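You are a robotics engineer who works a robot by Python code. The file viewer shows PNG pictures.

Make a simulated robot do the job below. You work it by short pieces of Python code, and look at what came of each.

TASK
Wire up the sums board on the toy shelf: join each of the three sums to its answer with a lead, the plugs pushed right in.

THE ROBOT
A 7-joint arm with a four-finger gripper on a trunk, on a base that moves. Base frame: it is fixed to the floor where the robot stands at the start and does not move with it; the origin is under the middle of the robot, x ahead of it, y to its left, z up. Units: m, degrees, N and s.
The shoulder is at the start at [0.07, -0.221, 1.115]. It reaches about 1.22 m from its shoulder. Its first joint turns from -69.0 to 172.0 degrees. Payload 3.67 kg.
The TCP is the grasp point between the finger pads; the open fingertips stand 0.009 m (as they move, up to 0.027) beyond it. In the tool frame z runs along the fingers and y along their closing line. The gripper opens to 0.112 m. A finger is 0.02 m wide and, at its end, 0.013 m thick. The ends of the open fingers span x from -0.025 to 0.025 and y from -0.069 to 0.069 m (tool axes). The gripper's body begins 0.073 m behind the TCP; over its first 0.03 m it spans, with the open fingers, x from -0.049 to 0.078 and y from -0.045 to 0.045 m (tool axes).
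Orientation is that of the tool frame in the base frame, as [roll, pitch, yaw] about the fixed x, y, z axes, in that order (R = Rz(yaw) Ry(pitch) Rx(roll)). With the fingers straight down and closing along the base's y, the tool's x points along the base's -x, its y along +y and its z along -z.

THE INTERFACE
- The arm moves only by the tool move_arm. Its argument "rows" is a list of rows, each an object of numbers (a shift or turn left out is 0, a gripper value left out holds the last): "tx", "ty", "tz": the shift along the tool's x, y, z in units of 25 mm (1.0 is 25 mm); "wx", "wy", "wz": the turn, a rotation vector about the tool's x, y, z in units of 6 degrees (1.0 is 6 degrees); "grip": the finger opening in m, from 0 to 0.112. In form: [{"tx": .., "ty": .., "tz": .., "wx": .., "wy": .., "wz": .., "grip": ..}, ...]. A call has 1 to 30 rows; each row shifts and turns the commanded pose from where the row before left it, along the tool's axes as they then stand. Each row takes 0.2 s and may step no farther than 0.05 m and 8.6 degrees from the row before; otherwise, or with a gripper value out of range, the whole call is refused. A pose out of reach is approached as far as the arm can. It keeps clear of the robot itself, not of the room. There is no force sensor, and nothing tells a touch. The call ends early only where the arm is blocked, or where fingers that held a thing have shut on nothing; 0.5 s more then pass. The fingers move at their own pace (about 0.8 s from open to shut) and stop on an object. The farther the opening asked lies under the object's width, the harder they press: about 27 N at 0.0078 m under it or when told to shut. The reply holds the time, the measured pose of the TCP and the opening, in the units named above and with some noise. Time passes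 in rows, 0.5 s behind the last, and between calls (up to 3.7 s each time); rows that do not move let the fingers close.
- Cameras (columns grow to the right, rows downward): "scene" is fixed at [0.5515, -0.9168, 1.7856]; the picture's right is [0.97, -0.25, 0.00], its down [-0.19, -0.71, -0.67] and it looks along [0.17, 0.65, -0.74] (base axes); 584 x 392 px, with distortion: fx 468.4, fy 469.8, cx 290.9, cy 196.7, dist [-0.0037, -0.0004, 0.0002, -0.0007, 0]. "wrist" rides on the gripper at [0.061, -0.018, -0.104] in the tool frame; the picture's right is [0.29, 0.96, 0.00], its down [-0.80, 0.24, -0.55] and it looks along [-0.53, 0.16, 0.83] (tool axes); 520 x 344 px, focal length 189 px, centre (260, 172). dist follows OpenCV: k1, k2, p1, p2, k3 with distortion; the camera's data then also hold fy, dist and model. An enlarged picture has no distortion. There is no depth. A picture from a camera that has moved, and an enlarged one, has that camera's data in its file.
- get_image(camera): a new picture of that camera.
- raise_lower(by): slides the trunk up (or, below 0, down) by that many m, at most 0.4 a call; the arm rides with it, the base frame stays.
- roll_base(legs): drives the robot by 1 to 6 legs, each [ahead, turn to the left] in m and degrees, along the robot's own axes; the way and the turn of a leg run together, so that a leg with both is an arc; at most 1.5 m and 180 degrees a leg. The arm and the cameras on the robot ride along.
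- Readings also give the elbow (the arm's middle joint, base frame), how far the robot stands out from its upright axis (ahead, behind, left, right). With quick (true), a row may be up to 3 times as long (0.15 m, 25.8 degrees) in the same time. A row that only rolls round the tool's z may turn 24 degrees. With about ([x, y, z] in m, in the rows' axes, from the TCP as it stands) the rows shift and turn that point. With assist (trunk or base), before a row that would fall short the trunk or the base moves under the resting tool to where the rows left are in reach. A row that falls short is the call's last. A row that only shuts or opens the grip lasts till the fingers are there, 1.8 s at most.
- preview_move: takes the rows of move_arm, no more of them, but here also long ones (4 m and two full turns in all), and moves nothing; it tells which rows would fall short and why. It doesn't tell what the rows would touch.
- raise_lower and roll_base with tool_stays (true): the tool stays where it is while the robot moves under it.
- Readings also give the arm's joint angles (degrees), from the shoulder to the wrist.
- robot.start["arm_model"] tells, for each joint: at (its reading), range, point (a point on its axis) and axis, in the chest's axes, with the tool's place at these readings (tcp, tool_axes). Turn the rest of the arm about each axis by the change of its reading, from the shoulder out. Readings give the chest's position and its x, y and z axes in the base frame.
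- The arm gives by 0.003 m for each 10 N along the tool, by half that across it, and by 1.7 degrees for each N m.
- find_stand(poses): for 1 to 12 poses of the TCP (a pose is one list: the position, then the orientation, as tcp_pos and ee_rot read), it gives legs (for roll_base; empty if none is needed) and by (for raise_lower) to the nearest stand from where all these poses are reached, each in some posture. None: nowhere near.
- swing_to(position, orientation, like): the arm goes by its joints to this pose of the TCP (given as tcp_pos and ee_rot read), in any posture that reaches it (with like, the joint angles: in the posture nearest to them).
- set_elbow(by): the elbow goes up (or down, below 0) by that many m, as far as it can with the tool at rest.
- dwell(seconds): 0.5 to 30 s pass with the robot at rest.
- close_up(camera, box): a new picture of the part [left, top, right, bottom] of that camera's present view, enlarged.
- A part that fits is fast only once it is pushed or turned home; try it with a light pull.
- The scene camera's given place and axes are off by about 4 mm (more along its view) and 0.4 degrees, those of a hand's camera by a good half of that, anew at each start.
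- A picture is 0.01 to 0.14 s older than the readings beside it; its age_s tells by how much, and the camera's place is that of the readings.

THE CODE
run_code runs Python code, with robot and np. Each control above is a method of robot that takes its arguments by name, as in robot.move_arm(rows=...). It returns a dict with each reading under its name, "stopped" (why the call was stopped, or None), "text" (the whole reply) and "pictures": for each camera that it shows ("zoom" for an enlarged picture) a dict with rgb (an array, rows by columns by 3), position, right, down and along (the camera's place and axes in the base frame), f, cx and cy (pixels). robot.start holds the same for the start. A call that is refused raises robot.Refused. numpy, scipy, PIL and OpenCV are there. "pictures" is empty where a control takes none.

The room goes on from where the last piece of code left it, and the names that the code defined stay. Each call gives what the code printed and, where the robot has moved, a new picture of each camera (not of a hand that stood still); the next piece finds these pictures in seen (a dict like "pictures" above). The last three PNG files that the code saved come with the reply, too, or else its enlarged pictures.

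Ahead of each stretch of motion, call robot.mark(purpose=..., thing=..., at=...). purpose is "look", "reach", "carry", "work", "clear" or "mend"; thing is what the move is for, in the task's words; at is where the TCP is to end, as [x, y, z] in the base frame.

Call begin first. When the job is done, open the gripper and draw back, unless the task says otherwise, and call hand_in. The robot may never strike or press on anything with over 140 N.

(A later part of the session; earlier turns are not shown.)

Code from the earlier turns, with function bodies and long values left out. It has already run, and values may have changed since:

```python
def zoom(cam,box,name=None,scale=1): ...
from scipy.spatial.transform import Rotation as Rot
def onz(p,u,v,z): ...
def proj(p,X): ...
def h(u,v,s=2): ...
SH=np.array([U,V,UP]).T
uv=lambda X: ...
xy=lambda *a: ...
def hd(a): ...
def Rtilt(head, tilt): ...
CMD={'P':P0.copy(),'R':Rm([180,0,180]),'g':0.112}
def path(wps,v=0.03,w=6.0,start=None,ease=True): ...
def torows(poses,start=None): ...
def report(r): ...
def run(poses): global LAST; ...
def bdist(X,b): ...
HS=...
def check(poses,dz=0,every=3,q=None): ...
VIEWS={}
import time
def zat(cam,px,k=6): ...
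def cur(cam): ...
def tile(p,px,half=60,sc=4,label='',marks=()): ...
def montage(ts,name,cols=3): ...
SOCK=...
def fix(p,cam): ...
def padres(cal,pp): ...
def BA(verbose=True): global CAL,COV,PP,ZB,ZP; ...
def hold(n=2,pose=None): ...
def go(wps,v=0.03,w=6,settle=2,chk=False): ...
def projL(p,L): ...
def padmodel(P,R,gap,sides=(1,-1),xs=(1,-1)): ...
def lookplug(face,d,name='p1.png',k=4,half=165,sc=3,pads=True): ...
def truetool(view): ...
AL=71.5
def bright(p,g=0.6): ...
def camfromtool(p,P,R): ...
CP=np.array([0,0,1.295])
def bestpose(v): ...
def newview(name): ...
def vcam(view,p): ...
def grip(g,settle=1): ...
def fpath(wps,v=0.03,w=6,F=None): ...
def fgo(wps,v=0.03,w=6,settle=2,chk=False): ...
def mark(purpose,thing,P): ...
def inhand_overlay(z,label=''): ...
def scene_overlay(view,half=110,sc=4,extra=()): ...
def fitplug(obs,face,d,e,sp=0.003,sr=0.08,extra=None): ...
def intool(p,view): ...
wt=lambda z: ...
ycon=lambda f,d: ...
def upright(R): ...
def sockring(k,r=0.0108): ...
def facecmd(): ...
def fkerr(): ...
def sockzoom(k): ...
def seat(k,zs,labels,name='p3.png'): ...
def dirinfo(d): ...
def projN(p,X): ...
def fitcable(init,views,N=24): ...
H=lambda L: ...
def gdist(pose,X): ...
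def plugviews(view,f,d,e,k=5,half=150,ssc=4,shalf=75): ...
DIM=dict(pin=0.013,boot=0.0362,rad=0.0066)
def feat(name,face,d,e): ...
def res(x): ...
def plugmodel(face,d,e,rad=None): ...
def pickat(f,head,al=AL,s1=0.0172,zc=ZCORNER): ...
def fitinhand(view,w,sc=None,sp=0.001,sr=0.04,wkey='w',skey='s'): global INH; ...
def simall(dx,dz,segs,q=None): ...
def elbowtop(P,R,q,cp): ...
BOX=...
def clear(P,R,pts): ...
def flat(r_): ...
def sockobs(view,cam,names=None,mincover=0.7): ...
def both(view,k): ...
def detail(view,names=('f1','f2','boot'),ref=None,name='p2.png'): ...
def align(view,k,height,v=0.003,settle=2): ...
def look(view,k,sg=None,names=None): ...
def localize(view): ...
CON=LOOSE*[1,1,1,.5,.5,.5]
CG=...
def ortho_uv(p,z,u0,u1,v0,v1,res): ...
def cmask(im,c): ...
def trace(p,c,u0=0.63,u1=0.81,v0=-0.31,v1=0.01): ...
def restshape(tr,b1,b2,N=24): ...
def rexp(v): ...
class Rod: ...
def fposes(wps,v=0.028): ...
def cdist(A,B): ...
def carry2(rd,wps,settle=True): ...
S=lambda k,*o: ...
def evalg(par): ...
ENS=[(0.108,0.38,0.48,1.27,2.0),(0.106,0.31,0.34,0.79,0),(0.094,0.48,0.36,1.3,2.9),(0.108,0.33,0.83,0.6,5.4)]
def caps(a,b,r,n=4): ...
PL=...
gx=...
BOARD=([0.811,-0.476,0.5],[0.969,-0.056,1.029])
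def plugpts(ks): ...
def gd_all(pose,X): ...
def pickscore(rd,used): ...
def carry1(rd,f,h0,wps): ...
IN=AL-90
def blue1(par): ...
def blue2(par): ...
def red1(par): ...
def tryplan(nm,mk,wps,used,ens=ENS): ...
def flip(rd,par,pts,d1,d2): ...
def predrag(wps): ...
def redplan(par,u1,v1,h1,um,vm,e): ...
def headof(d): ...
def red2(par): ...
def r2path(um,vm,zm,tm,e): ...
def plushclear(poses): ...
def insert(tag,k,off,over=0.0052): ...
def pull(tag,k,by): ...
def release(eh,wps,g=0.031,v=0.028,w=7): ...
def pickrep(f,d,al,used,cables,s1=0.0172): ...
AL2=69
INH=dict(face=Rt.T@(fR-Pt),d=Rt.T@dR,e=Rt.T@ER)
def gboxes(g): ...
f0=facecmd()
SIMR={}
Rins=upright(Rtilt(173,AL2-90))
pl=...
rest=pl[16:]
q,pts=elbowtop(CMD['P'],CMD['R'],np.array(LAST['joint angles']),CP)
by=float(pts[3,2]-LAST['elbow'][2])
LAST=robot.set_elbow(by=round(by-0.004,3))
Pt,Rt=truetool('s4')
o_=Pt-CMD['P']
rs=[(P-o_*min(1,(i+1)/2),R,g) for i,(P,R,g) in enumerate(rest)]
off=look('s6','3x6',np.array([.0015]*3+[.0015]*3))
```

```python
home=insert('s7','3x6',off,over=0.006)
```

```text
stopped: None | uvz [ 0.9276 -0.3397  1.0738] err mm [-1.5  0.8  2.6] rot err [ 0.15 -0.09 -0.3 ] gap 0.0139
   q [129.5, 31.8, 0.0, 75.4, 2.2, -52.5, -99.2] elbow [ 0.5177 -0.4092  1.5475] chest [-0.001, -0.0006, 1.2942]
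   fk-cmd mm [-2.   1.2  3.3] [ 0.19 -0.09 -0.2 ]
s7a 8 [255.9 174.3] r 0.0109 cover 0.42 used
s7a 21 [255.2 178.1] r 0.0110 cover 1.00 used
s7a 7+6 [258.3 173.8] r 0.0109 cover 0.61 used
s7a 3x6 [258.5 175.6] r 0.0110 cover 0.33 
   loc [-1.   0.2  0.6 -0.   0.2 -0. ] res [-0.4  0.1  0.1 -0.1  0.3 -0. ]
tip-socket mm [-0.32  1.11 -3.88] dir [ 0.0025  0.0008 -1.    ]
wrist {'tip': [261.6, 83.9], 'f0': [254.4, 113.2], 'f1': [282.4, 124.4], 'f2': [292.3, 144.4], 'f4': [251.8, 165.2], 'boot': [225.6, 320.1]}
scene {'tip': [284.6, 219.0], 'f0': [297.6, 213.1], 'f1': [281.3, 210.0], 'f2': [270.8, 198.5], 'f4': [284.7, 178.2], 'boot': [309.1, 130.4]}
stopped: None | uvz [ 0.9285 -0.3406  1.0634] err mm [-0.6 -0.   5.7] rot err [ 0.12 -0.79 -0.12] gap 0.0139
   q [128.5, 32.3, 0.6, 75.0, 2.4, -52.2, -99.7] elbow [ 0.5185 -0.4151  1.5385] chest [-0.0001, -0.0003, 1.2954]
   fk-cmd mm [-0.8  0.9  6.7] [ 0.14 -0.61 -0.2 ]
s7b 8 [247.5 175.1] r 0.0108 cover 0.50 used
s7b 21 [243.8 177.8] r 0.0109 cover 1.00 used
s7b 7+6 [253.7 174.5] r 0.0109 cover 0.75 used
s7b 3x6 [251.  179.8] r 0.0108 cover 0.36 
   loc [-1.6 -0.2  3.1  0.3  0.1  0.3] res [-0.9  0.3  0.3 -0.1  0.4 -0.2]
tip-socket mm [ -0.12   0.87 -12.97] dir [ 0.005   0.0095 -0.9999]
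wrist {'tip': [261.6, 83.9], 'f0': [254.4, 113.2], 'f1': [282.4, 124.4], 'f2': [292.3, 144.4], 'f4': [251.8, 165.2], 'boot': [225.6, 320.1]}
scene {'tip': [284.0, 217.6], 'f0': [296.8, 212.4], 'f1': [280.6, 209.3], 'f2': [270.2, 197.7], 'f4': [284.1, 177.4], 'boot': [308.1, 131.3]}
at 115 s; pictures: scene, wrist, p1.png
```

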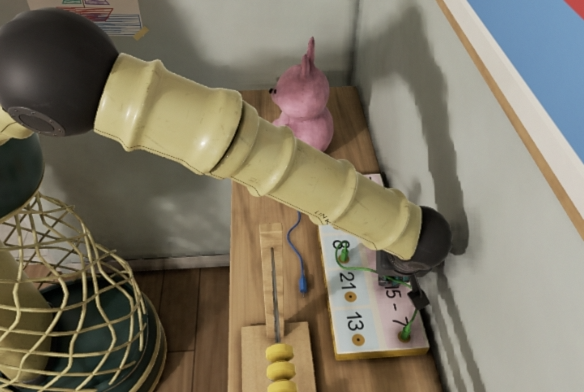

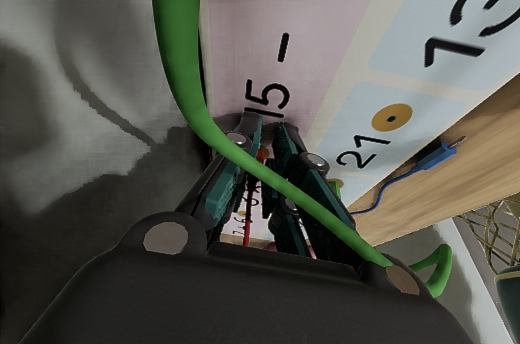

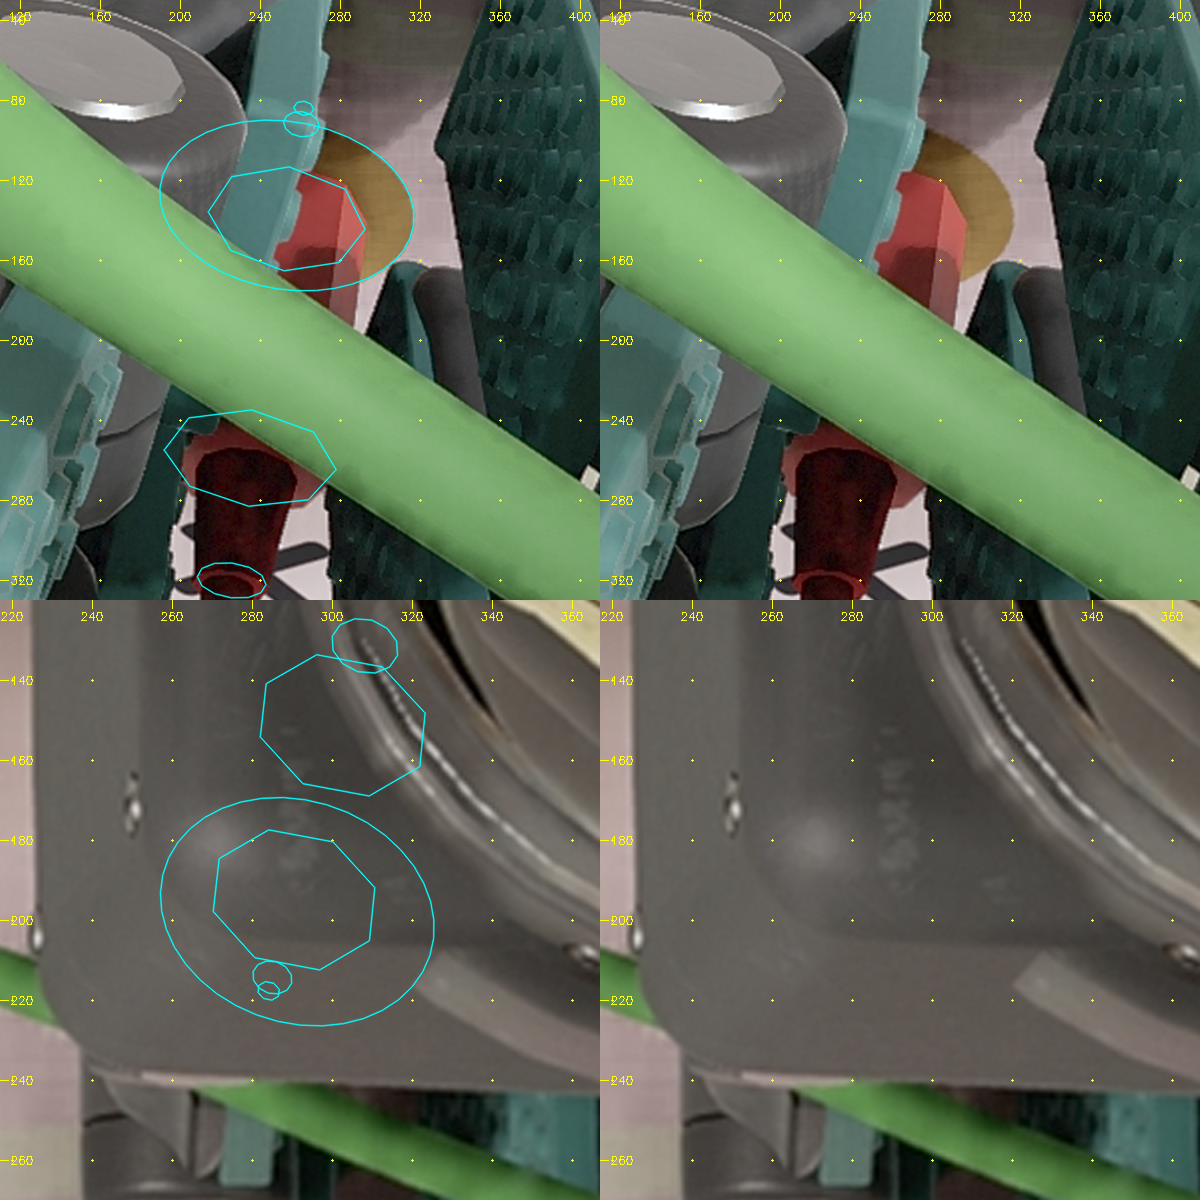

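```python
wA=zat('wrist',(258,160),5)
fgo([(facecmd(),CMD['R']@Rot.from_rotvec([0,np.radians(1.5),0]).as_matrix())],v=0.003,w=1,settle=1);fkerr()
off=look('s8','3x6',CON)
montage([tile(bright(z,0.5),(275,140),50,5) for z in(wA,VIEWS['s8']['z']['w'])],'p1.png',2)
```

```text
stopped: None | uvz [ 0.9282 -0.3397  1.064 ] err mm [-1.1 -0.1  5.6] rot err [ 0.03 -0.39 -0.12] gap 0.0139
   q [128.6, 31.2, -0.1, 75.1, 1.8, -52.1, -98.9] elbow [ 0.5232 -0.4063  1.5406] chest [0.0001, -0.0003, 1.2953]
   fk-cmd mm [-0.9  1.   6.6] [-0.03 -0.47 -0.25]
s8 8 [249.2 176.2] r 0.0109 cover 0.44 used
s8 21 [246.6 177.1] r 0.0110 cover 1.00 used
s8 7+6 [250.9 172.7] r 0.0110 cover 0.72 used
s8 3x6 [256.5 175.1] r 0.0100 cover 0.28 
   loc [-1.4 -0.7  3.  -0.2  0.3 -0.1] res [-0.6  0.3  0.2 -0.2  0.5  0. ]
tip-socket mm [ -0.14   0.02 -13.17] dir [-0.0009 -0.0183 -0.9998]
wrist {'tip': [261.6, 83.9], 'f0': [254.4, 113.2], 'f1': [282.4, 124.4], 'f2': [292.3, 144.4], 'f4': [251.8, 165.2], 'boot': [225.6, 320.1]}
scene {'tip': [284.4, 220.1], 'f0': [297.3, 213.6], 'f1': [281.0, 210.6], 'f2': [270.6, 199.2], 'f4': [284.3, 179.2], 'boot': [308.5, 130.3]}
at 116 s; pictures: scene, wrist, p1.png
```

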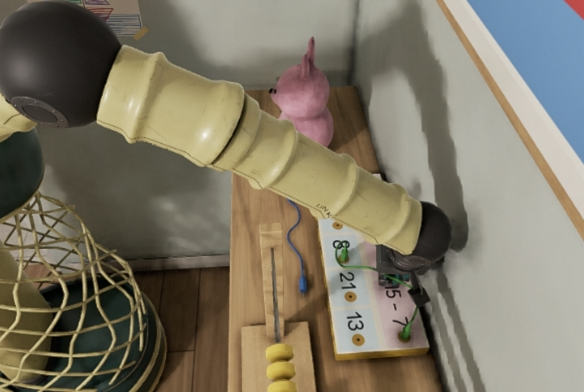

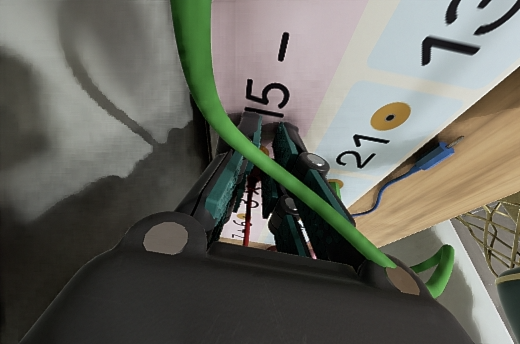

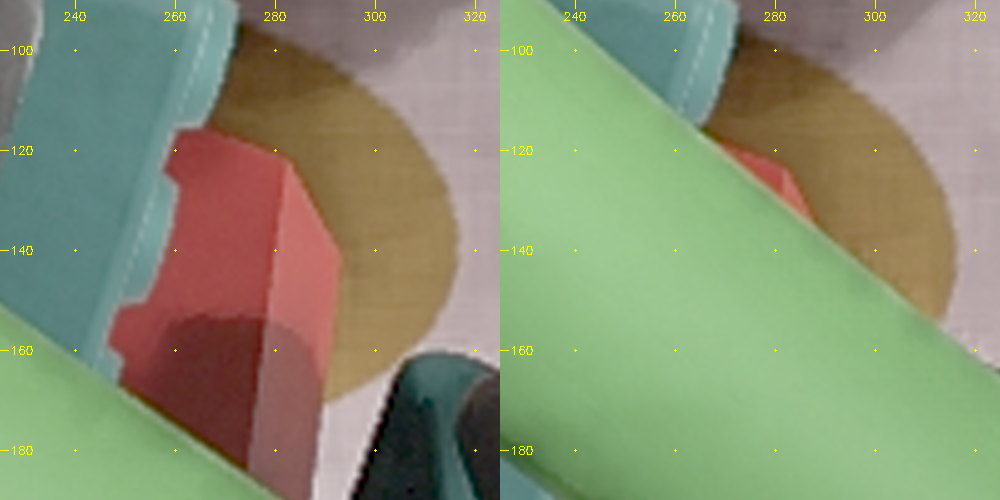

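```python
pull('s9','3x6',0.0068)
```

```text
stopped: None | uvz [ 0.9282 -0.3395  1.0643] err mm [-1.   0.1 -0.9] rot err [-0.07  0.01 -0.12] gap 0.0139
   q [128.9, 30.9, -0.5, 75.4, 1.6, -52.0, -98.5] elbow [ 0.5233 -0.4024  1.5439] chest [0.0002, -0.0018, 1.2937]
   fk-cmd mm [-2.4  0.2  1.2] [-0.05  0.07 -0.07]
at 117 s; pictures: scene, wrist, p1.png
```

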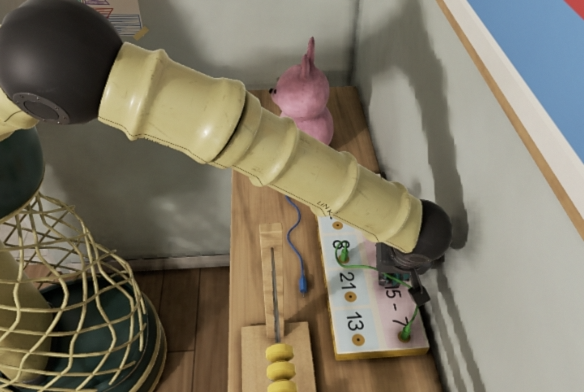

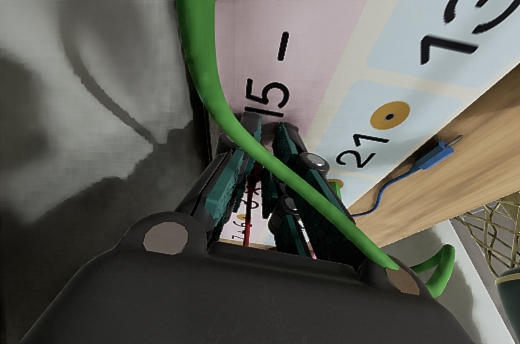

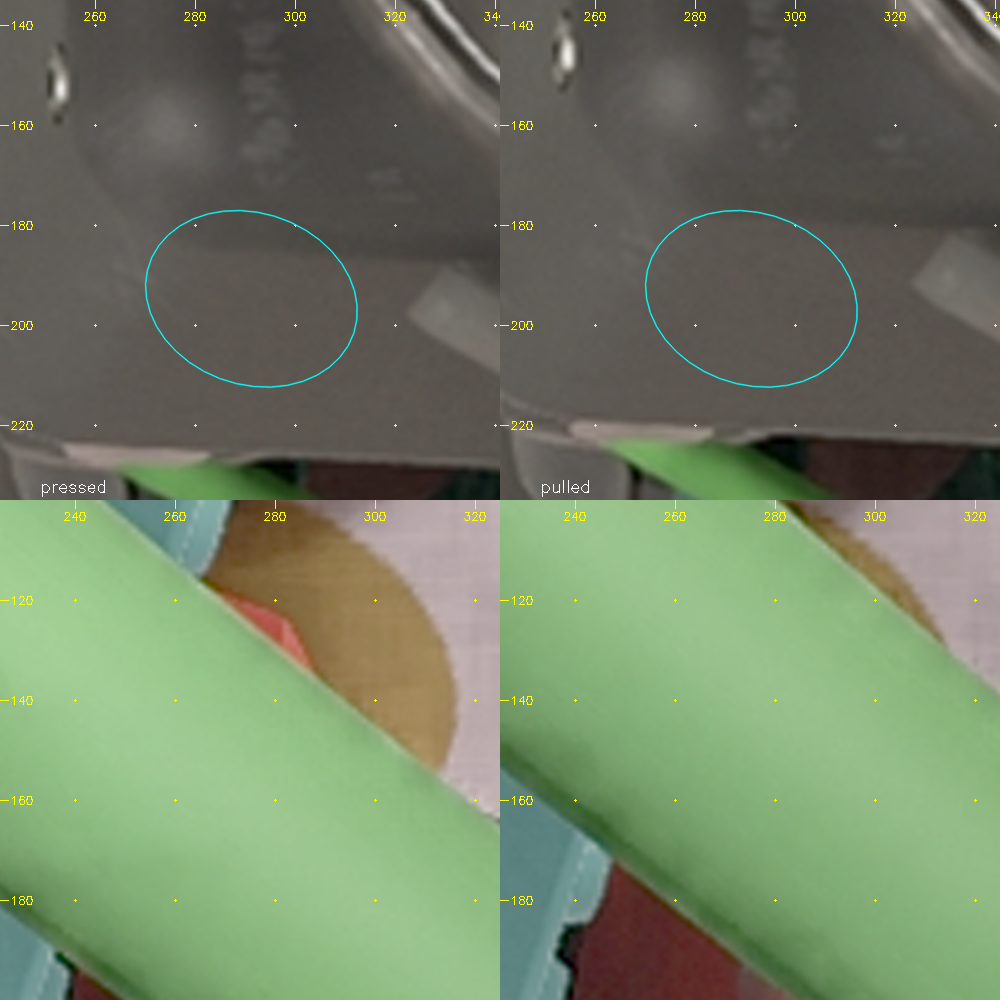

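```python
P1=CMD['P']
pl=release(173,[(P1+0.012*hd(173)+[0,0,0.09],None),(P1+xy(-0.015,0.0,0.17),Rtilt(174,-10))])
check(pl,every=3);print([round(float(gd_all(p,CG).min()),3) for p in pl])
mark('clear','red lead, plug in the sum 3 x 6',pl[-1][0])
run(pl+hold(1,pl[-1]));fkerr();newview('t0');VIEWS['t0']['sg']=np.array([.002]*3+[.002]*3);sockobs('t0','wrist');localize('t0')
VIEWS['t0']['z']['c']=zoom('wrist',[130,30,430,260],'p2.png',2)
```

```text
0 [ 0.929 -0.34   1.064] [129.  31.  -0.  75.   2. -52. -98.] el [ 0.52 -0.4   1.54] {'post': 0.029, 'abacus': 0.041, 'wall': 0.009} 
3 [ 0.928 -0.349  1.099] [131.  31.  -1.  75.   1. -55. -98.] el [ 0.51 -0.41  1.56] {'post': 0.049, 'abacus': 0.061, 'wall': 0.01} 
6 [ 0.927 -0.351  1.174] [137.  28.  -4.  74.   0. -60. -96.] el [ 0.49 -0.39  1.6 ] {'post': 0.104, 'abacus': 0.118, 'wall': 0.011} 
9 [ 0.914 -0.34   1.235] [141.  22.  -7.  76.  -3. -62. -92.] el [ 0.47 -0.35  1.64] {'post': 0.149, 'abacus': 0.149, 'wall': 0.02} 
[-0.007, -0.007, -0.007, -0.007, 0.002, 0.005, 0.008, 0.009, 0.019, 0.031]
stopped: None | uvz [ 0.9128 -0.3385  1.234 ] err mm [-1.4  1.1 -1.2] rot err [ 0.27  0.1  -0.2 ] gap 0.0308
   q [141.4, 21.9, -7.9, 76.4, -2.0, -61.8, -92.8] elbow [ 0.4657 -0.3436  1.6487] chest [0.0003, -0.0014, 1.2937]
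   fk-cmd mm [-3.   0.7  0.3] [ 0.26  0.07 -0.03]
t0 12 [255.5 173.7] r 0.0108 cover 0.50 
t0 8 [252.3 172.4] r 0.0109 cover 0.81 used
t0 21 [254.1 173.3] r 0.0109 cover 0.78 used
t0 7+6 [254.3 170.8] r 0.0110 cover 0.89 used
t0 3x6 [255.6 170.3] r 0.0110 cover 0.81 used
   loc [-0.5  0.3 -0.1  0.1  0.7 -0.3] res [-0.1  0.3 -0.  -0.3  0.3 -0.3 -0.1  0.3]
at 120 s; pictures: scene, wrist, p2.png
```

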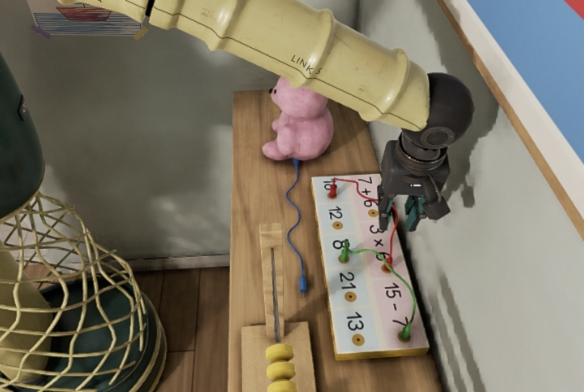

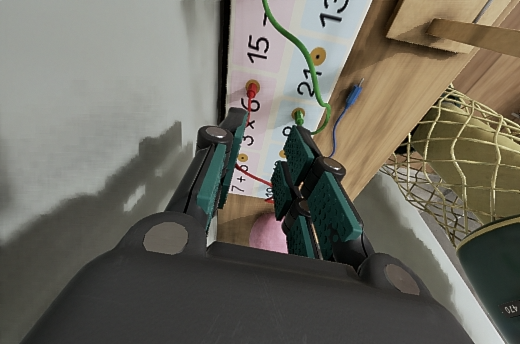

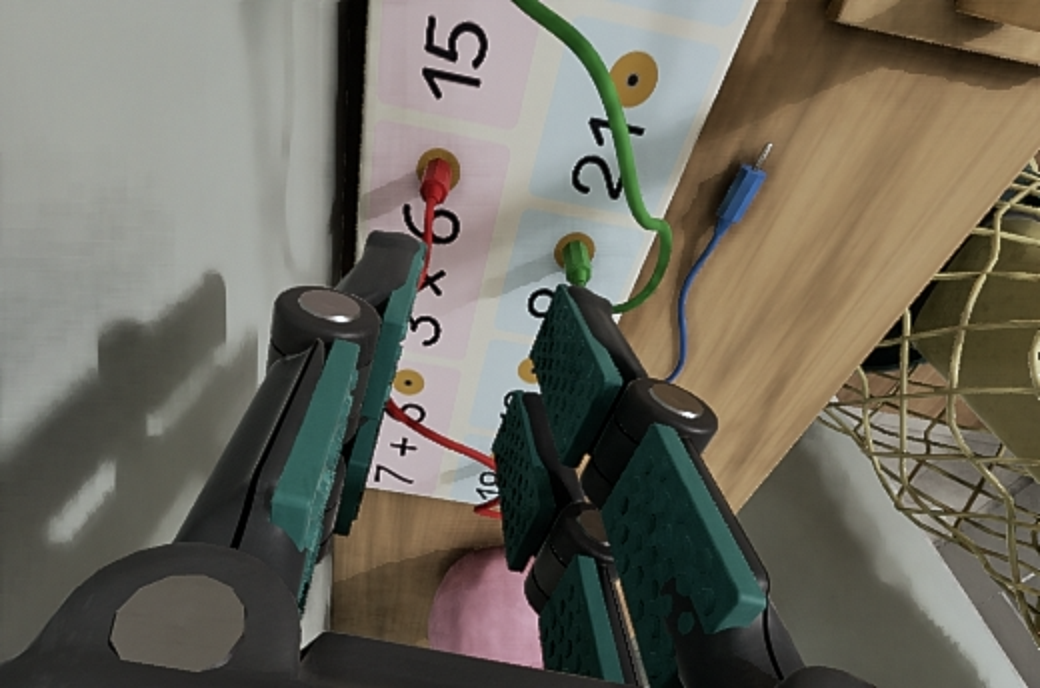

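```python
def seats(ks,name='p3.png',cols=None):
    ts=[]
    for k in ks:
        pf=bright(fix(sockzoom(k),'scene'),0.6);ts.append(tile(pf,proj(pf,SOCK[k])-[0,18],55,4,k,projL(pf,sockring(k,0.0068)+[[SOCK[k]+[0,0,0.036]]])))
    montage(ts,name,cols or len(ks))
seats(['8','15-7','18','3x6'],cols=2)
zs=zoom('scene',[280,150,440,310],'p1.png',2)
```

```text
at 120 s; pictures: p3.png, p1.png
```

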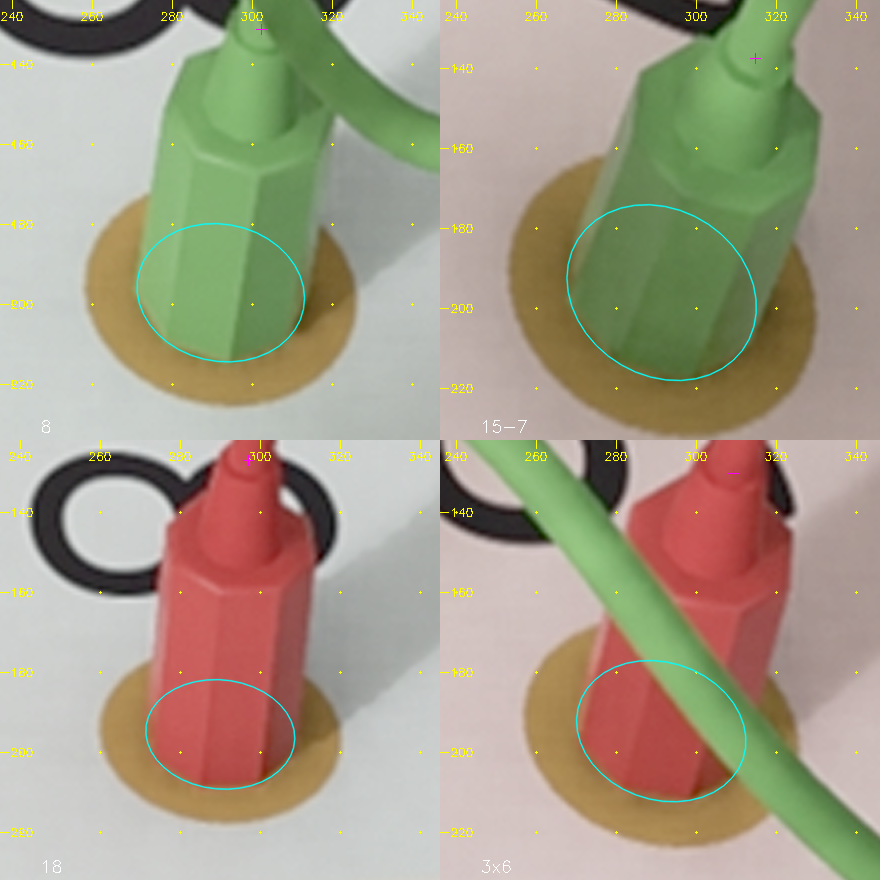

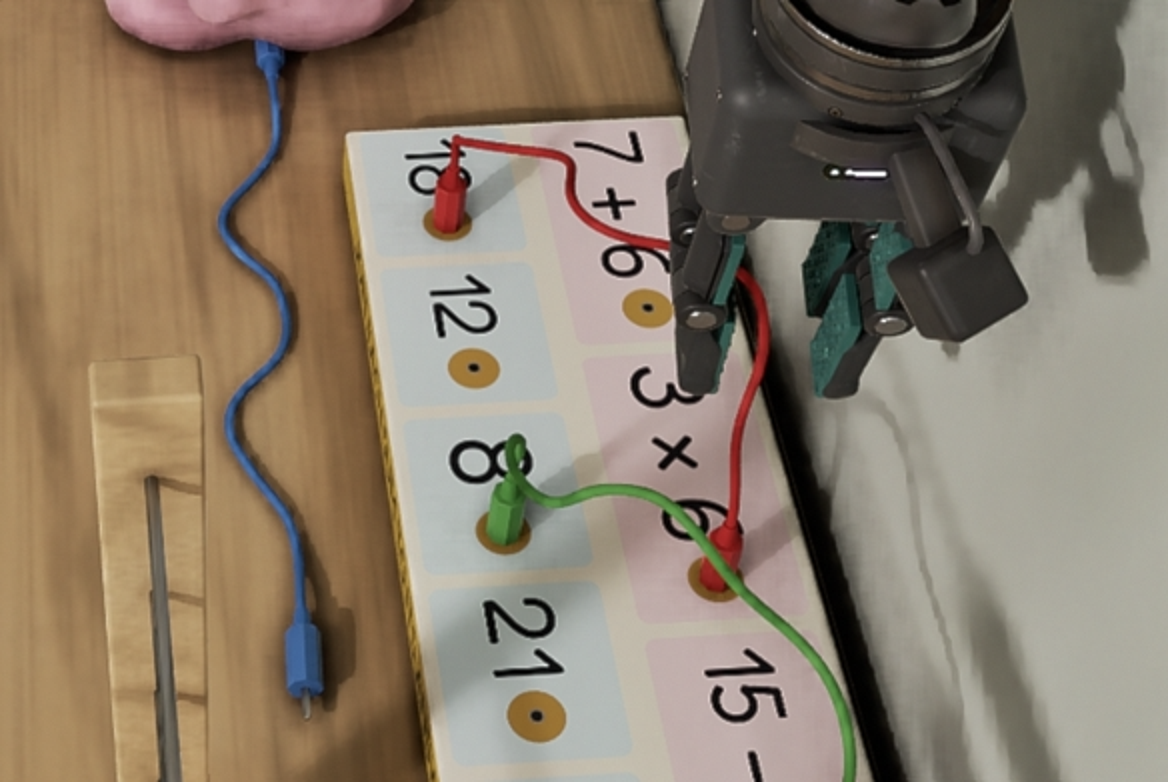

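```python
p_=fix(zs,'scene');pc_=vcam('t0',VIEWS['t0']['z']['c']);pfull=vcam('t0',VIEWS['t0']['full']);sfull=fix(cur('scene'),'scene')
init=SIMR[ENS[0]].X[:25]@SH.T;init[0]=SOCK['18']+[0,0,.036];init[-1]=SOCK['3x6']+[0,0,.036]
CR=fitcable(init,[(p_,H([(457,141),(500,148),(550,154),(571,170),(576,208),(610,235),(665,246),(745,275),(762,320),(755,380),(737,440),(734,500)])),(pc_,H([(428,240),(424,280),(392,405),(430,438),(490,464),(478,512)]))])
CG=fitcable(CG,[(p_,H([(515,438),(522,475),(555,502),(620,490),(670,505),(720,565),(770,615),(820,670),(848,740)])),(pc_,H([(520,3),(570,35),(605,85),(625,150),(640,205),(666,235),(655,285),(620,308)])),(pfull,[(265,3),(271,20)]),(sfull,[(414,305),(411,318)])])
print(np.c_[uv(CR),uv(CG)].round(3))
tp=onz(p_,*h(307,718),ZP);bt=onz(p_,*h(302,614),ZP);dB=(tp-bt)/np.linalg.norm(tp-bt);fB=tp-0.0135*dB;print(uv(fB),dirinfo(dB),np.linalg.norm(tp-bt))
for al in(71.5,69): pose=pickrep(fB,dB,al,['8','18'],[CG,CR]);print('plush',(gd_all(pose,PL[:,:3]@SH.T)-PL[:,3]).min())
def b2score(rd,al):
    f,hh,pp=rd.plug2();P,R=pickat(xy(f),hh,al,0.019);pose=(P,R,0.028);G=P+gx@R.T;C=np.array([P+R@np.array(c) for c,_ in HS]);rad=np.array([r for _,r in HS]);FA=C[0]+np.outer(np.linspace(0,1,8),xy(-0.12,0.04,0.24))
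    return {k:round(float(v),3) for k,v in dict(board=bdist(G,BOARD).min(),post=min((bdist(C,BOX['post'])-rad).min(),bdist(FA,BOX['post']).min()-0.042),plugs=gd_all(pose,plugpts(['8','13','18'])).min()-0.007,green=gd_all(pose,CG).min(),own=gd_all(pose,rd.X[:20]@SH.T).min()).items()}
for e_ in(200,215):
  for mid_ in[((.775,-.39,1.06),180,35),((.75,-.38,1.10),180,25)]:
    print(e_,mid_)
    for par in ENS:
        rd=carry1(*blue1(par),[((0,-.01,.02),177,AL-3),mid_,(S('13',-.01,.0,.045),e_,IN),(S('13'),e_,IN)]);print('  ',rd.plug2(),b2score(rd,60))
```

```text
len 0.4160051714675501 cost 33.125349725451414
len 0.31913345969402945 cost 6.446620476080035
[[ 0.849 -0.119  1.065  0.85  -0.287  1.065]
 [ 0.846 -0.128  1.08   0.85  -0.29   1.079]
 [ 0.844 -0.138  1.095  0.848 -0.294  1.092]
 [ 0.842 -0.149  1.11   0.847 -0.299  1.105]
 [ 0.841 -0.16   1.124  0.844 -0.306  1.116]
 [ 0.842 -0.173  1.137  0.841 -0.317  1.124]
 [ 0.845 -0.187  1.148  0.841 -0.33   1.129]
 [ 0.849 -0.2    1.16   0.845 -0.342  1.133]
 [ 0.855 -0.212  1.172  0.852 -0.352  1.14 ]
 [ 0.862 -0.225  1.183  0.86  -0.358  1.15 ]
 [ 0.867 -0.241  1.189  0.868 -0.362  1.16 ]
 [ 0.867 -0.259  1.187  0.875 -0.37   1.169]
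 [ 0.878 -0.273  1.187  0.883 -0.381  1.172]
 [ 0.894 -0.281  1.192  0.89  -0.391  1.166]
 [ 0.896 -0.27   1.205  0.898 -0.397  1.156]
 [ 0.907 -0.269  1.191  0.907 -0.399  1.146]
 [ 0.917 -0.273  1.176  0.917 -0.401  1.136]
 [ 0.931 -0.275  1.165  0.926 -0.409  1.13 ]
 [ 0.935 -0.284  1.149  0.932 -0.419  1.123]
 [ 0.934 -0.293  1.134  0.938 -0.428  1.114]
 [ 0.928 -0.3    1.118  0.939 -0.436  1.102]
 [ 0.928 -0.306  1.101  0.938 -0.442  1.09 ]
 [ 0.93  -0.31   1.083  0.935 -0.448  1.078]
 [ 0.931 -0.314  1.065  0.932 -0.454  1.065]]
[ 0.7674 -0.3392  1.0069] heading 177.7 pitch(down) -0.0 0.04707697119891153
71.5 board 0.004 plugs 0.028 [np.float64(0.049), np.float64(0.03)] ball [ 0.777 -0.095  1.104]
plush 0.06457817629225288
69 board 0.007 plugs 0.031 [np.float64(0.049), np.float64(0.03)] ball [ 0.777 -0.1    1.114]
plush 0.0719989125341636
200 ((0.775, -0.39, 1.06), 180, 35)
   (array([ 0.78 , -0.162,  1.007]), 10, 9) {'board': 0.0, 'post': 0.025, 'plugs': 0.004, 'green': -0.005, 'own': -0.005}
   (array([ 0.785, -0.162,  1.007]), 5, 2) {'board': 0.0, 'post': 0.018, 'plugs': 0.01, 'green': 0.005, 'own': 0.002}
   (array([ 0.781, -0.156,  1.007]), 13, 0) {'board': 0.0, 'post': 0.037, 'plugs': -0.006, 'green': -0.019, 'own': 0.008}
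   (array([ 0.779, -0.16 ,  1.007]), 12, 18) {'board': 0.0, 'post': 0.03, 'plugs': -0.0, 'green': -0.011, 'own': -0.004}
200 ((0.75, -0.38, 1.1), 180, 25)
   (array([ 0.773, -0.163,  1.007]), 12, 9) {'board': 0.0, 'post': 0.025, 'plugs': 0.006, 'green': -0.005, 'own': -0.005}
   (array([ 0.769, -0.171,  1.007]), 5, 1) {'board': 0.004, 'post': 0.004, 'plugs': 0.027, 'green': 0.022, 'own': 0.001}
   (array([ 0.774, -0.157,  1.007]), 14, 0) {'board': 0.0, 'post': 0.036, 'plugs': -0.001, 'green': -0.016, 'own': 0.008}
   (array([ 0.773, -0.161,  1.007]), 14, 18) {'board': 0.0, 'post': 0.032, 'plugs': 0.001, 'green': -0.013, 'own': -0.003}
215 ((0.775, -0.39, 1.06), 180, 35)
   (array([ 0.773, -0.167,  1.007]), 8, 9) {'board': 0.0, 'post': 0.015, 'plugs': 0.016, 'green': 0.008, 'own': -0.005}
   (array([ 0.785, -0.164,  1.007]), 5, 3) {'board': 0.0, 'post': 0.016, 'plugs': 0.01, 'green': 0.005, 'own': -0.0}
   (array([ 0.775, -0.161,  1.007]), 10, 0) {'board': 0.0, 'post': 0.024, 'plugs': 0.008, 'green': -0.001, 'own': 0.008}
   (array([ 0.77 , -0.165,  1.007]), 10, 17) {'board': 0.0, 'post': 0.019, 'plugs': 0.014, 'green': 0.005, 'own': -0.005}
215 ((0.75, -0.38, 1.1), 180, 25)
   (array([ 0.764, -0.169,  1.007]), 10, 9) {'board': 0.004, 'post': 0.013, 'plugs': 0.021, 'green': 0.012, 'own': -0.005}
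   (array([ 0.778, -0.167,  1.007]), 6, 3) {'board': 0.0, 'post': 0.013, 'plugs': 0.016, 'green': 0.009, 'own': -0.0}
   (array([ 0.767, -0.163,  1.007]), 11, 0) {'board': 0.0, 'post': 0.022, 'plugs': 0.014, 'green': 0.003, 'own': 0.008}
   (array([ 0.761, -0.168,  1.007]), 12, 17) {'board': 0.005, 'post': 0.017, 'plugs': 0.019, 'green': 0.008, 'own': -0.005}
at 120 s; pictures: none, as the robot has not moved
```

```python
CR=init.copy();pp_=projN(p_,CR)*2
print([round(float(np.linalg.norm(projN(p_,SIMR[par].X[:25]@SH.T)[None]*2-np.array([(500,148),(571,170),(610,235),(745,275),(755,380)])[:,None],axis=-1).min(1).mean())) for par in ENS])
rng=np.random.default_rng(2);R2_=[];t0=time.time()
def bpath(a): return [((0,-.012,.018),177,AL-3),((a[0],a[1],a[2]),a[3],a[4]),(S('13',-.035,.03,.07),a[5]-12,IN+6),(S('13',-.003,0,.035),a[5],IN),(S('13'),a[5],IN)]
def bsc(a):
    out=[]
    for par in ENS:
        rd=carry1(*blue1(par),bpath(a));sc=b2score(rd,60);f=rd.plug2()
        out.append((min(sc['board']*1.5,sc['post'],sc['plugs'],sc['green']+0.015),f,sc))
    return out
while time.time()-t0<110:
    a=(rng.uniform(.62,.76),rng.uniform(-.36,-.24),rng.uniform(1.06,1.28),rng.uniform(150,190),rng.uniform(10,60),rng.uniform(195,215))
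    o=bsc(a);R2_.append((np.mean([x[0] for x in o]),a,o))
R2_.sort(key=lambda r:-r[0])
for sc,a,o in R2_[:8]: print(round(sc,4),np.round(a,3),[(x[1][0][:2].tolist(),x[1][1],x[1][2]) for x in o])
print(R2_[0][2])
```

```text
[41, 37, 48, 43]
0.0114 [  0.644  -0.338   1.193 154.505  10.996 211.66 ] [([0.751, -0.169], 13, 8), ([0.748, -0.178], 11, 2), ([0.752, -0.163], 16, 0), ([0.753, -0.166], 15, 14)]
0.0097 [  0.632  -0.329   1.197 165.426  32.33  211.092] [([0.749, -0.169], 15, 8), ([0.745, -0.179], 11, 2), ([0.75, -0.162], 17, 0), ([0.75, -0.166], 17, 14)]
0.0093 [  0.649  -0.329   1.162 182.731  15.881 214.356] [([0.747, -0.17], 15, 9), ([0.739, -0.181], 12, 2), ([0.751, -0.162], 17, 0), ([0.751, -0.166], 17, 15)]
0.009 [  0.634  -0.306   1.167 174.811  35.201 213.747] [([0.751, -0.168], 14, 9), ([0.743, -0.18], 12, 2), ([0.755, -0.16], 16, 0), ([0.757, -0.164], 16, 14)]
0.0085 [  0.634  -0.355   1.214 168.257  54.887 211.704] [([0.748, -0.169], 15, 8), ([0.746, -0.178], 11, 2), ([0.749, -0.162], 18, 0), ([0.75, -0.165], 18, 14)]
0.0078 [  0.657  -0.324   1.239 153.677  40.005 209.571] [([0.757, -0.167], 13, 8), ([0.754, -0.175], 9, 2), ([0.757, -0.161], 16, 0), ([0.758, -0.164], 15, 15)]
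0.0067 [  0.641  -0.313   1.185 188.421  45.525 209.769] [([0.748, -0.168], 15, 9), ([0.739, -0.18], 12, 2), ([0.753, -0.16], 17, 0), ([0.759, -0.161], 17, 14)]
0.006 [  0.66   -0.302   1.256 159.736  33.416 202.101] [([0.751, -0.168], 16, 8), ([0.747, -0.176], 11, 2), ([0.752, -0.162], 19, 0), ([0.753, -0.167], 19, 16)]
[(0.015, (array([ 0.751, -0.169,  1.007]), 13, 8), {'board': 0.013, 'post': 0.015, 'plugs': 0.026, 'green': 0.013, 'own': -0.005}), (0.001, (array([ 0.748, -0.178,  1.007]), 11, 2), {'board': 0.018, 'post': 0.001, 'plugs': 0.036, 'green': 0.026, 'own': 0.001}), (0.013, (array([ 0.752, -0.163,  1.007]), 16, 0), {'board': 0.01, 'post': 0.027, 'plugs': 0.017, 'green': -0.002, 'own': 0.009}), (0.0165, (array([ 0.753, -0.166,  1.007]), 15, 14), {'board': 0.011, 'post': 0.022, 'plugs': 0.019, 'green': 0.002, 'own': -0.005})]
at 120 s; pictures: none, as the robot has not moved
```

```python
def gpts(g): return np.array([[x,y,z] for a,b in [([-.025,-g/2-.013,-.02],[.025,g/2+.013,.027]),([-.025,-g/2-.018,-.035],[.025,g/2+.018,-.02]),([-.025,-.032,-.075],[.025,.032,-.035]),([-.029,-.035,-.14],[.029,.035,-.078]),([-.049,-.018,-.122],[-.03,.018,-.085])] for x in(a[0],b[0]) for y in np.linspace(a[1],b[1],3) for z in np.linspace(a[2],b[2],6)])
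def b2eval(f,hh,al,own=None):
    P,R=pickat(f,hh,al,0.0195);pose=(P,R,0.026);G=P+gpts(0.026)@R.T;C=np.array([P+R@np.array(c) for c,_ in HS]);rad=np.array([r for _,r in HS]);FA=C[0]+np.outer(np.linspace(0,1,12),xy(-0.15,0.05,0.23))
    return {k:round(float(v),3) for k,v in dict(board=bdist(G,BOARD).min(),post=min((bdist(C,BOX['post'])-rad).min(),bdist(FA,BOX['post']).min()-0.042),plugs=gd_all(pose,plugpts(['8','13','18'])).min()-0.007,green=gd_all(pose,CG).min()).items()}
for a in[(.75,-.37,1.09,180,30,208),(.71,-.35,1.11,178,30,208),(.67,-.335,1.14,176,30,208)]:
    print(a)
    for par in ENS:
        rd=carry1(*blue1(par),bpath(a));f,hh,pp=rd.plug2();print('  ',f,hh,pp,[(al,list(b2eval(xy(f),hh,al).values())) for al in(45,52,58)])
```

```text
(0.75, -0.37, 1.09, 180, 30, 208)
   [ 0.772 -0.163  1.007] 10 9 [(45, [0.005, 0.06, 0.027, 0.006]), (52, [0.001, 0.04, 0.016, 0.003]), (58, [0.0, 0.025, 0.012, 0.003])]
   [ 0.775 -0.17   1.007] 5 2 [(45, [0.006, 0.045, 0.027, 0.016]), (52, [0.001, 0.027, 0.021, 0.016]), (58, [0.0, 0.011, 0.021, 0.016])]
   [ 0.774 -0.156  1.007] 12 0 [(45, [0.002, 0.07, 0.027, 0.008]), (52, [0.001, 0.051, 0.014, -0.004]), (58, [0.0, 0.036, 0.004, -0.009])]
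   [ 0.773 -0.16   1.007] 12 16 [(45, [0.003, 0.066, 0.027, 0.006]), (52, [0.001, 0.047, 0.013, -0.002]), (58, [0.0, 0.032, 0.005, -0.007])]
(0.71, -0.35, 1.11, 178, 30, 208)
   [ 0.768 -0.163  1.007] 11 9 [(45, [0.006, 0.06, 0.029, 0.008]), (52, [0.002, 0.041, 0.018, 0.004]), (58, [0.0, 0.026, 0.013, 0.002])]
   [ 0.762 -0.173  1.007] 8 2 [(45, [0.012, 0.041, 0.034, 0.02]), (52, [0.011, 0.024, 0.028, 0.02]), (58, [0.009, 0.009, 0.028, 0.02])]
   [ 0.77  -0.156  1.007] 13 0 [(45, [0.005, 0.071, 0.028, 0.009]), (52, [0.001, 0.051, 0.015, -0.003]), (58, [0.0, 0.037, 0.006, -0.009])]
   [ 0.77  -0.159  1.007] 13 16 [(45, [0.005, 0.068, 0.028, 0.007]), (52, [0.001, 0.049, 0.014, -0.002]), (58, [0.0, 0.034, 0.006, -0.008])]
(0.67, -0.335, 1.14, 176, 30, 208)
   [ 0.759 -0.165  1.007] 13 9 [(45, [0.011, 0.057, 0.033, 0.011]), (52, [0.009, 0.039, 0.022, 0.007]), (58, [0.007, 0.025, 0.018, 0.004])]
   [ 0.753 -0.176  1.007] 9 2 [(45, [0.02, 0.035, 0.04, 0.027]), (52, [0.018, 0.02, 0.035, 0.027]), (58, [0.016, 0.005, 0.035, 0.027])]
   [ 0.763 -0.157  1.007] 15 0 [(45, [0.007, 0.071, 0.031, 0.011]), (52, [0.004, 0.052, 0.018, -0.002]), (58, [0.001, 0.038, 0.008, -0.01])]
   [ 0.766 -0.16   1.007] 15 15 [(45, [0.006, 0.069, 0.028, 0.008]), (52, [0.001, 0.05, 0.015, -0.004]), (58, [0.0, 0.036, 0.005, -0.011])]
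at 120 s; pictures: none, as the robot has not moved
```

```python
import inspect
print(BOX,HS,BOARD,DIM)
from PIL import Image
r=robot.get_image(camera='scene');Image.fromarray(r['pictures']['scene']['rgb']).resize((1168,784),Image.LANCZOS).save('p1.png')
r=robot.get_image(camera='wrist');Image.fromarray(r['pictures']['wrist']['rgb']).resize((1040,688),Image.LANCZOS).save('p2.png')
```

```text
{'post': ([0.694, -0.437, 1.0], [0.726, -0.419, 1.315]), 'abacus': ([0.69, -0.8, 1.0], [0.732, -0.43, 1.298]), 'wall': ([0.982, -2, 0], [2, 2, 3])} [((0, 0, -0.221), 0.052), ((0, 0, -0.17), 0.04), ((0, 0, -0.13), 0.048), ((0, 0, -0.095), 0.048), ((0.068, -0.02, -0.112), 0.028), ((0, 0, -0.045), 0.04), ((0, 0, 0), 0.035)] ([0.811, -0.476, 0.5], [0.969, -0.056, 1.029]) {'pin': 0.0135, 'boot': 0.036, 'rad': 0.0068}
at 120 s; pictures: p1.png, p2.png
```

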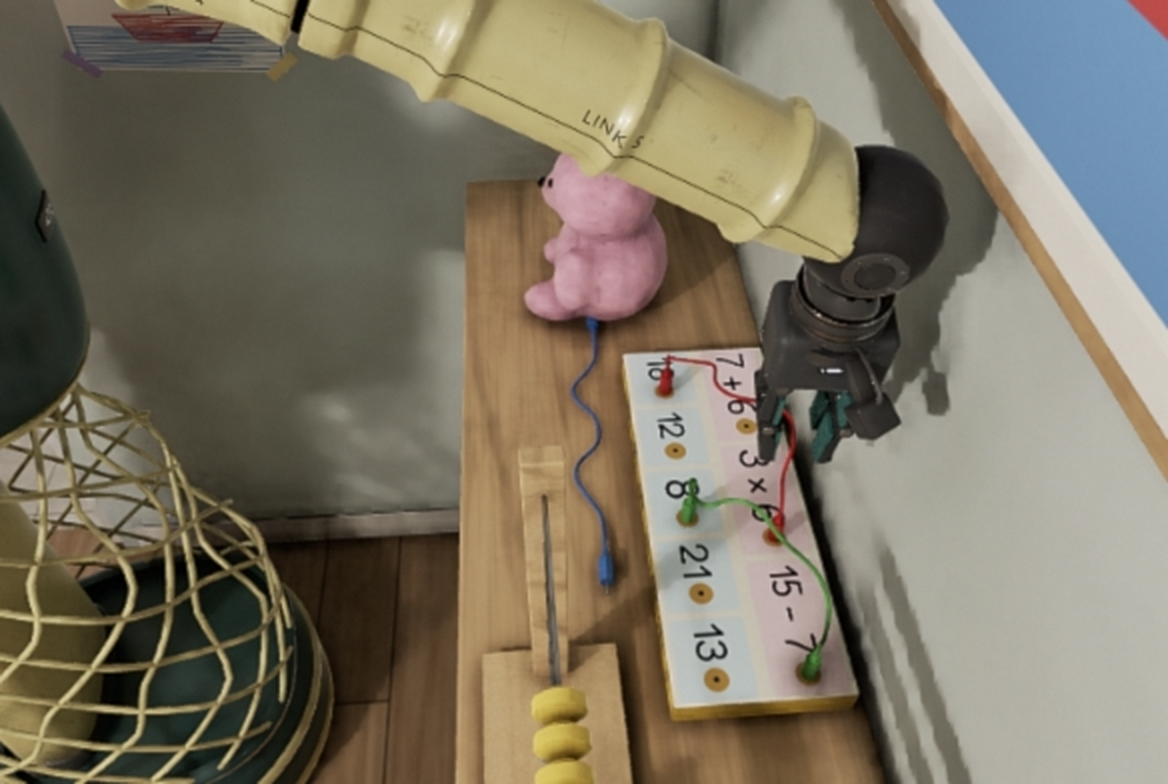

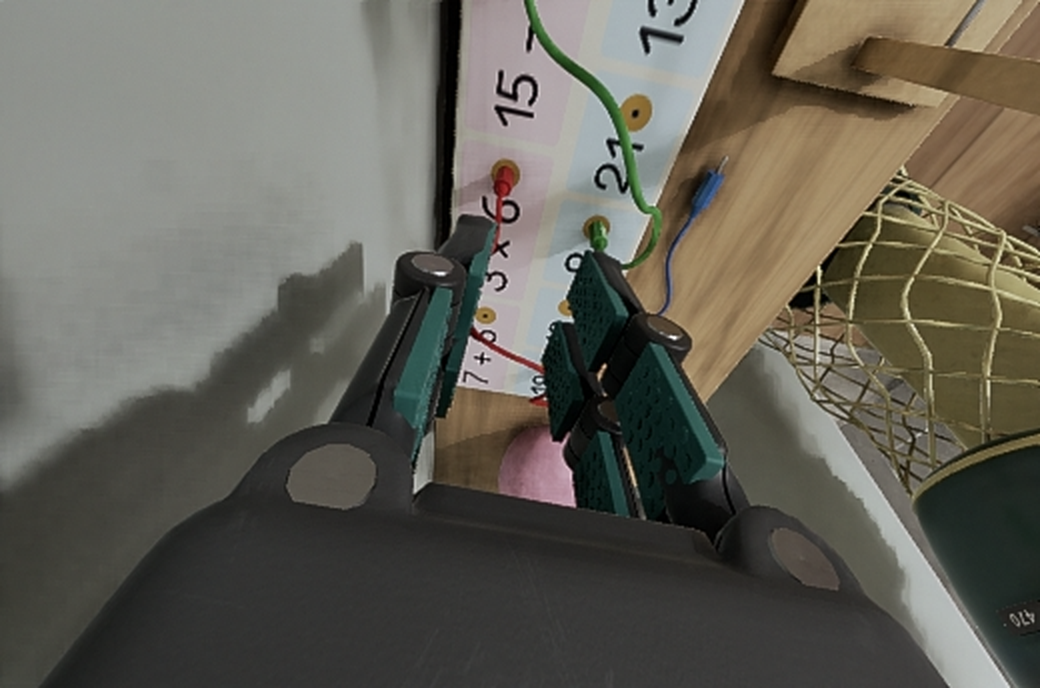

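```python
print(uv(fB),headof(dB))
PB,RBk=pickat(fB,headof(dB),AL2,0.0187);print(uv(PB))
wpsB=[(xy(0.83,-0.33,1.235),Rtilt(176,10),0.03),(xy(0.772,-0.322,1.15),Rtilt(177,42),0.028),(PB+[0,0,0.025],RBk,0.028)]
pl=path(wpsB,0.03,6);check(pl,every=2)
print([ (round(float(gd_all(p,CG).min()),3),round(float(gd_all(p,CR).min()),3)) for p in pl]);print(plushclear(pl))
print(robot.preview_move(rows=torows(pl))['text'][:600])
```

```text
[ 0.7674 -0.3392  1.0069] 177.68664221340333
[ 0.7688 -0.3045  1.0343]
0 [ 0.9   -0.338  1.235] [142.  20.  -9.  79.  -3. -61. -92.] el [ 0.46 -0.33  1.66] {'post': 0.139, 'abacus': 0.14, 'wall': 0.033} 
2 [ 0.849 -0.332  1.235] [146.  13. -14.  89.  -8. -56. -89.] el [ 0.44 -0.27  1.7 ] {'post': 0.108, 'abacus': 0.112, 'wall': 0.08} 
4 [ 0.816 -0.328  1.231] [147.   4. -17.  95. -12. -52. -85.] el [ 0.42 -0.2   1.71] {'post': 0.093, 'abacus': 0.097, 'wall': 0.11} 
6 [ 0.79  -0.326  1.202] [144.  -4. -20. 101. -16. -47. -80.] el [ 0.43 -0.12  1.7 ] {'post': 0.078, 'abacus': 0.084, 'wall': 0.134} 
8 [ 0.774 -0.323  1.163] [138. -13. -24. 104. -19. -43. -73.] el [ 0.45 -0.04  1.65] {'post': 0.072, 'abacus': 0.08, 'wall': 0.149} 
10 [ 0.771 -0.319  1.128] [130. -21. -28. 104. -21. -42. -66.] el [0.47 0.04 1.59] {'post': 0.075, 'abacus': 0.083, 'wall': 0.151} 
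12 [ 0.769 -0.311  1.09 ] [124. -23. -27. 103. -35. -47. -51.] el [0.49 0.05 1.54] {'post': 0.081, 'abacus': 0.089, 'wall': 0.152} SHORT
14 [ 0.769 -0.304  1.059] [120. -23. -24. 101. -43. -53. -40.] el [0.51 0.06 1.5 ] {'post': 0.087, 'abacus': 0.096, 'wall': 0.153} 
[(0.038, 0.088), (0.041, 0.092), (0.042, 0.098), (0.047, 0.105), (0.052, 0.112), (0.053, 0.118), (0.044, 0.121), (0.036, 0.115), (0.037, 0.106), (0.039, 0.098), (0.04, 0.093), (0.041, 0.085), (0.042, 0.062), (0.046, 0.044), (0.047, 0.04)]
[(0.337, 0.399), (0.32, 0.375), (0.306, 0.35), (0.294, 0.327), (0.28, 0.302), (0.265, 0.273), (0.236, 0.242), (0.205, 0.211), (0.176, 0.182), (0.15, 0.154), (0.128, 0.126), (0.113, 0.104), (0.098, 0.089), (0.081, 0.079), (0.077, 0.072)]
every row is in reach
at 120 s; pictures: scene, wrist
```

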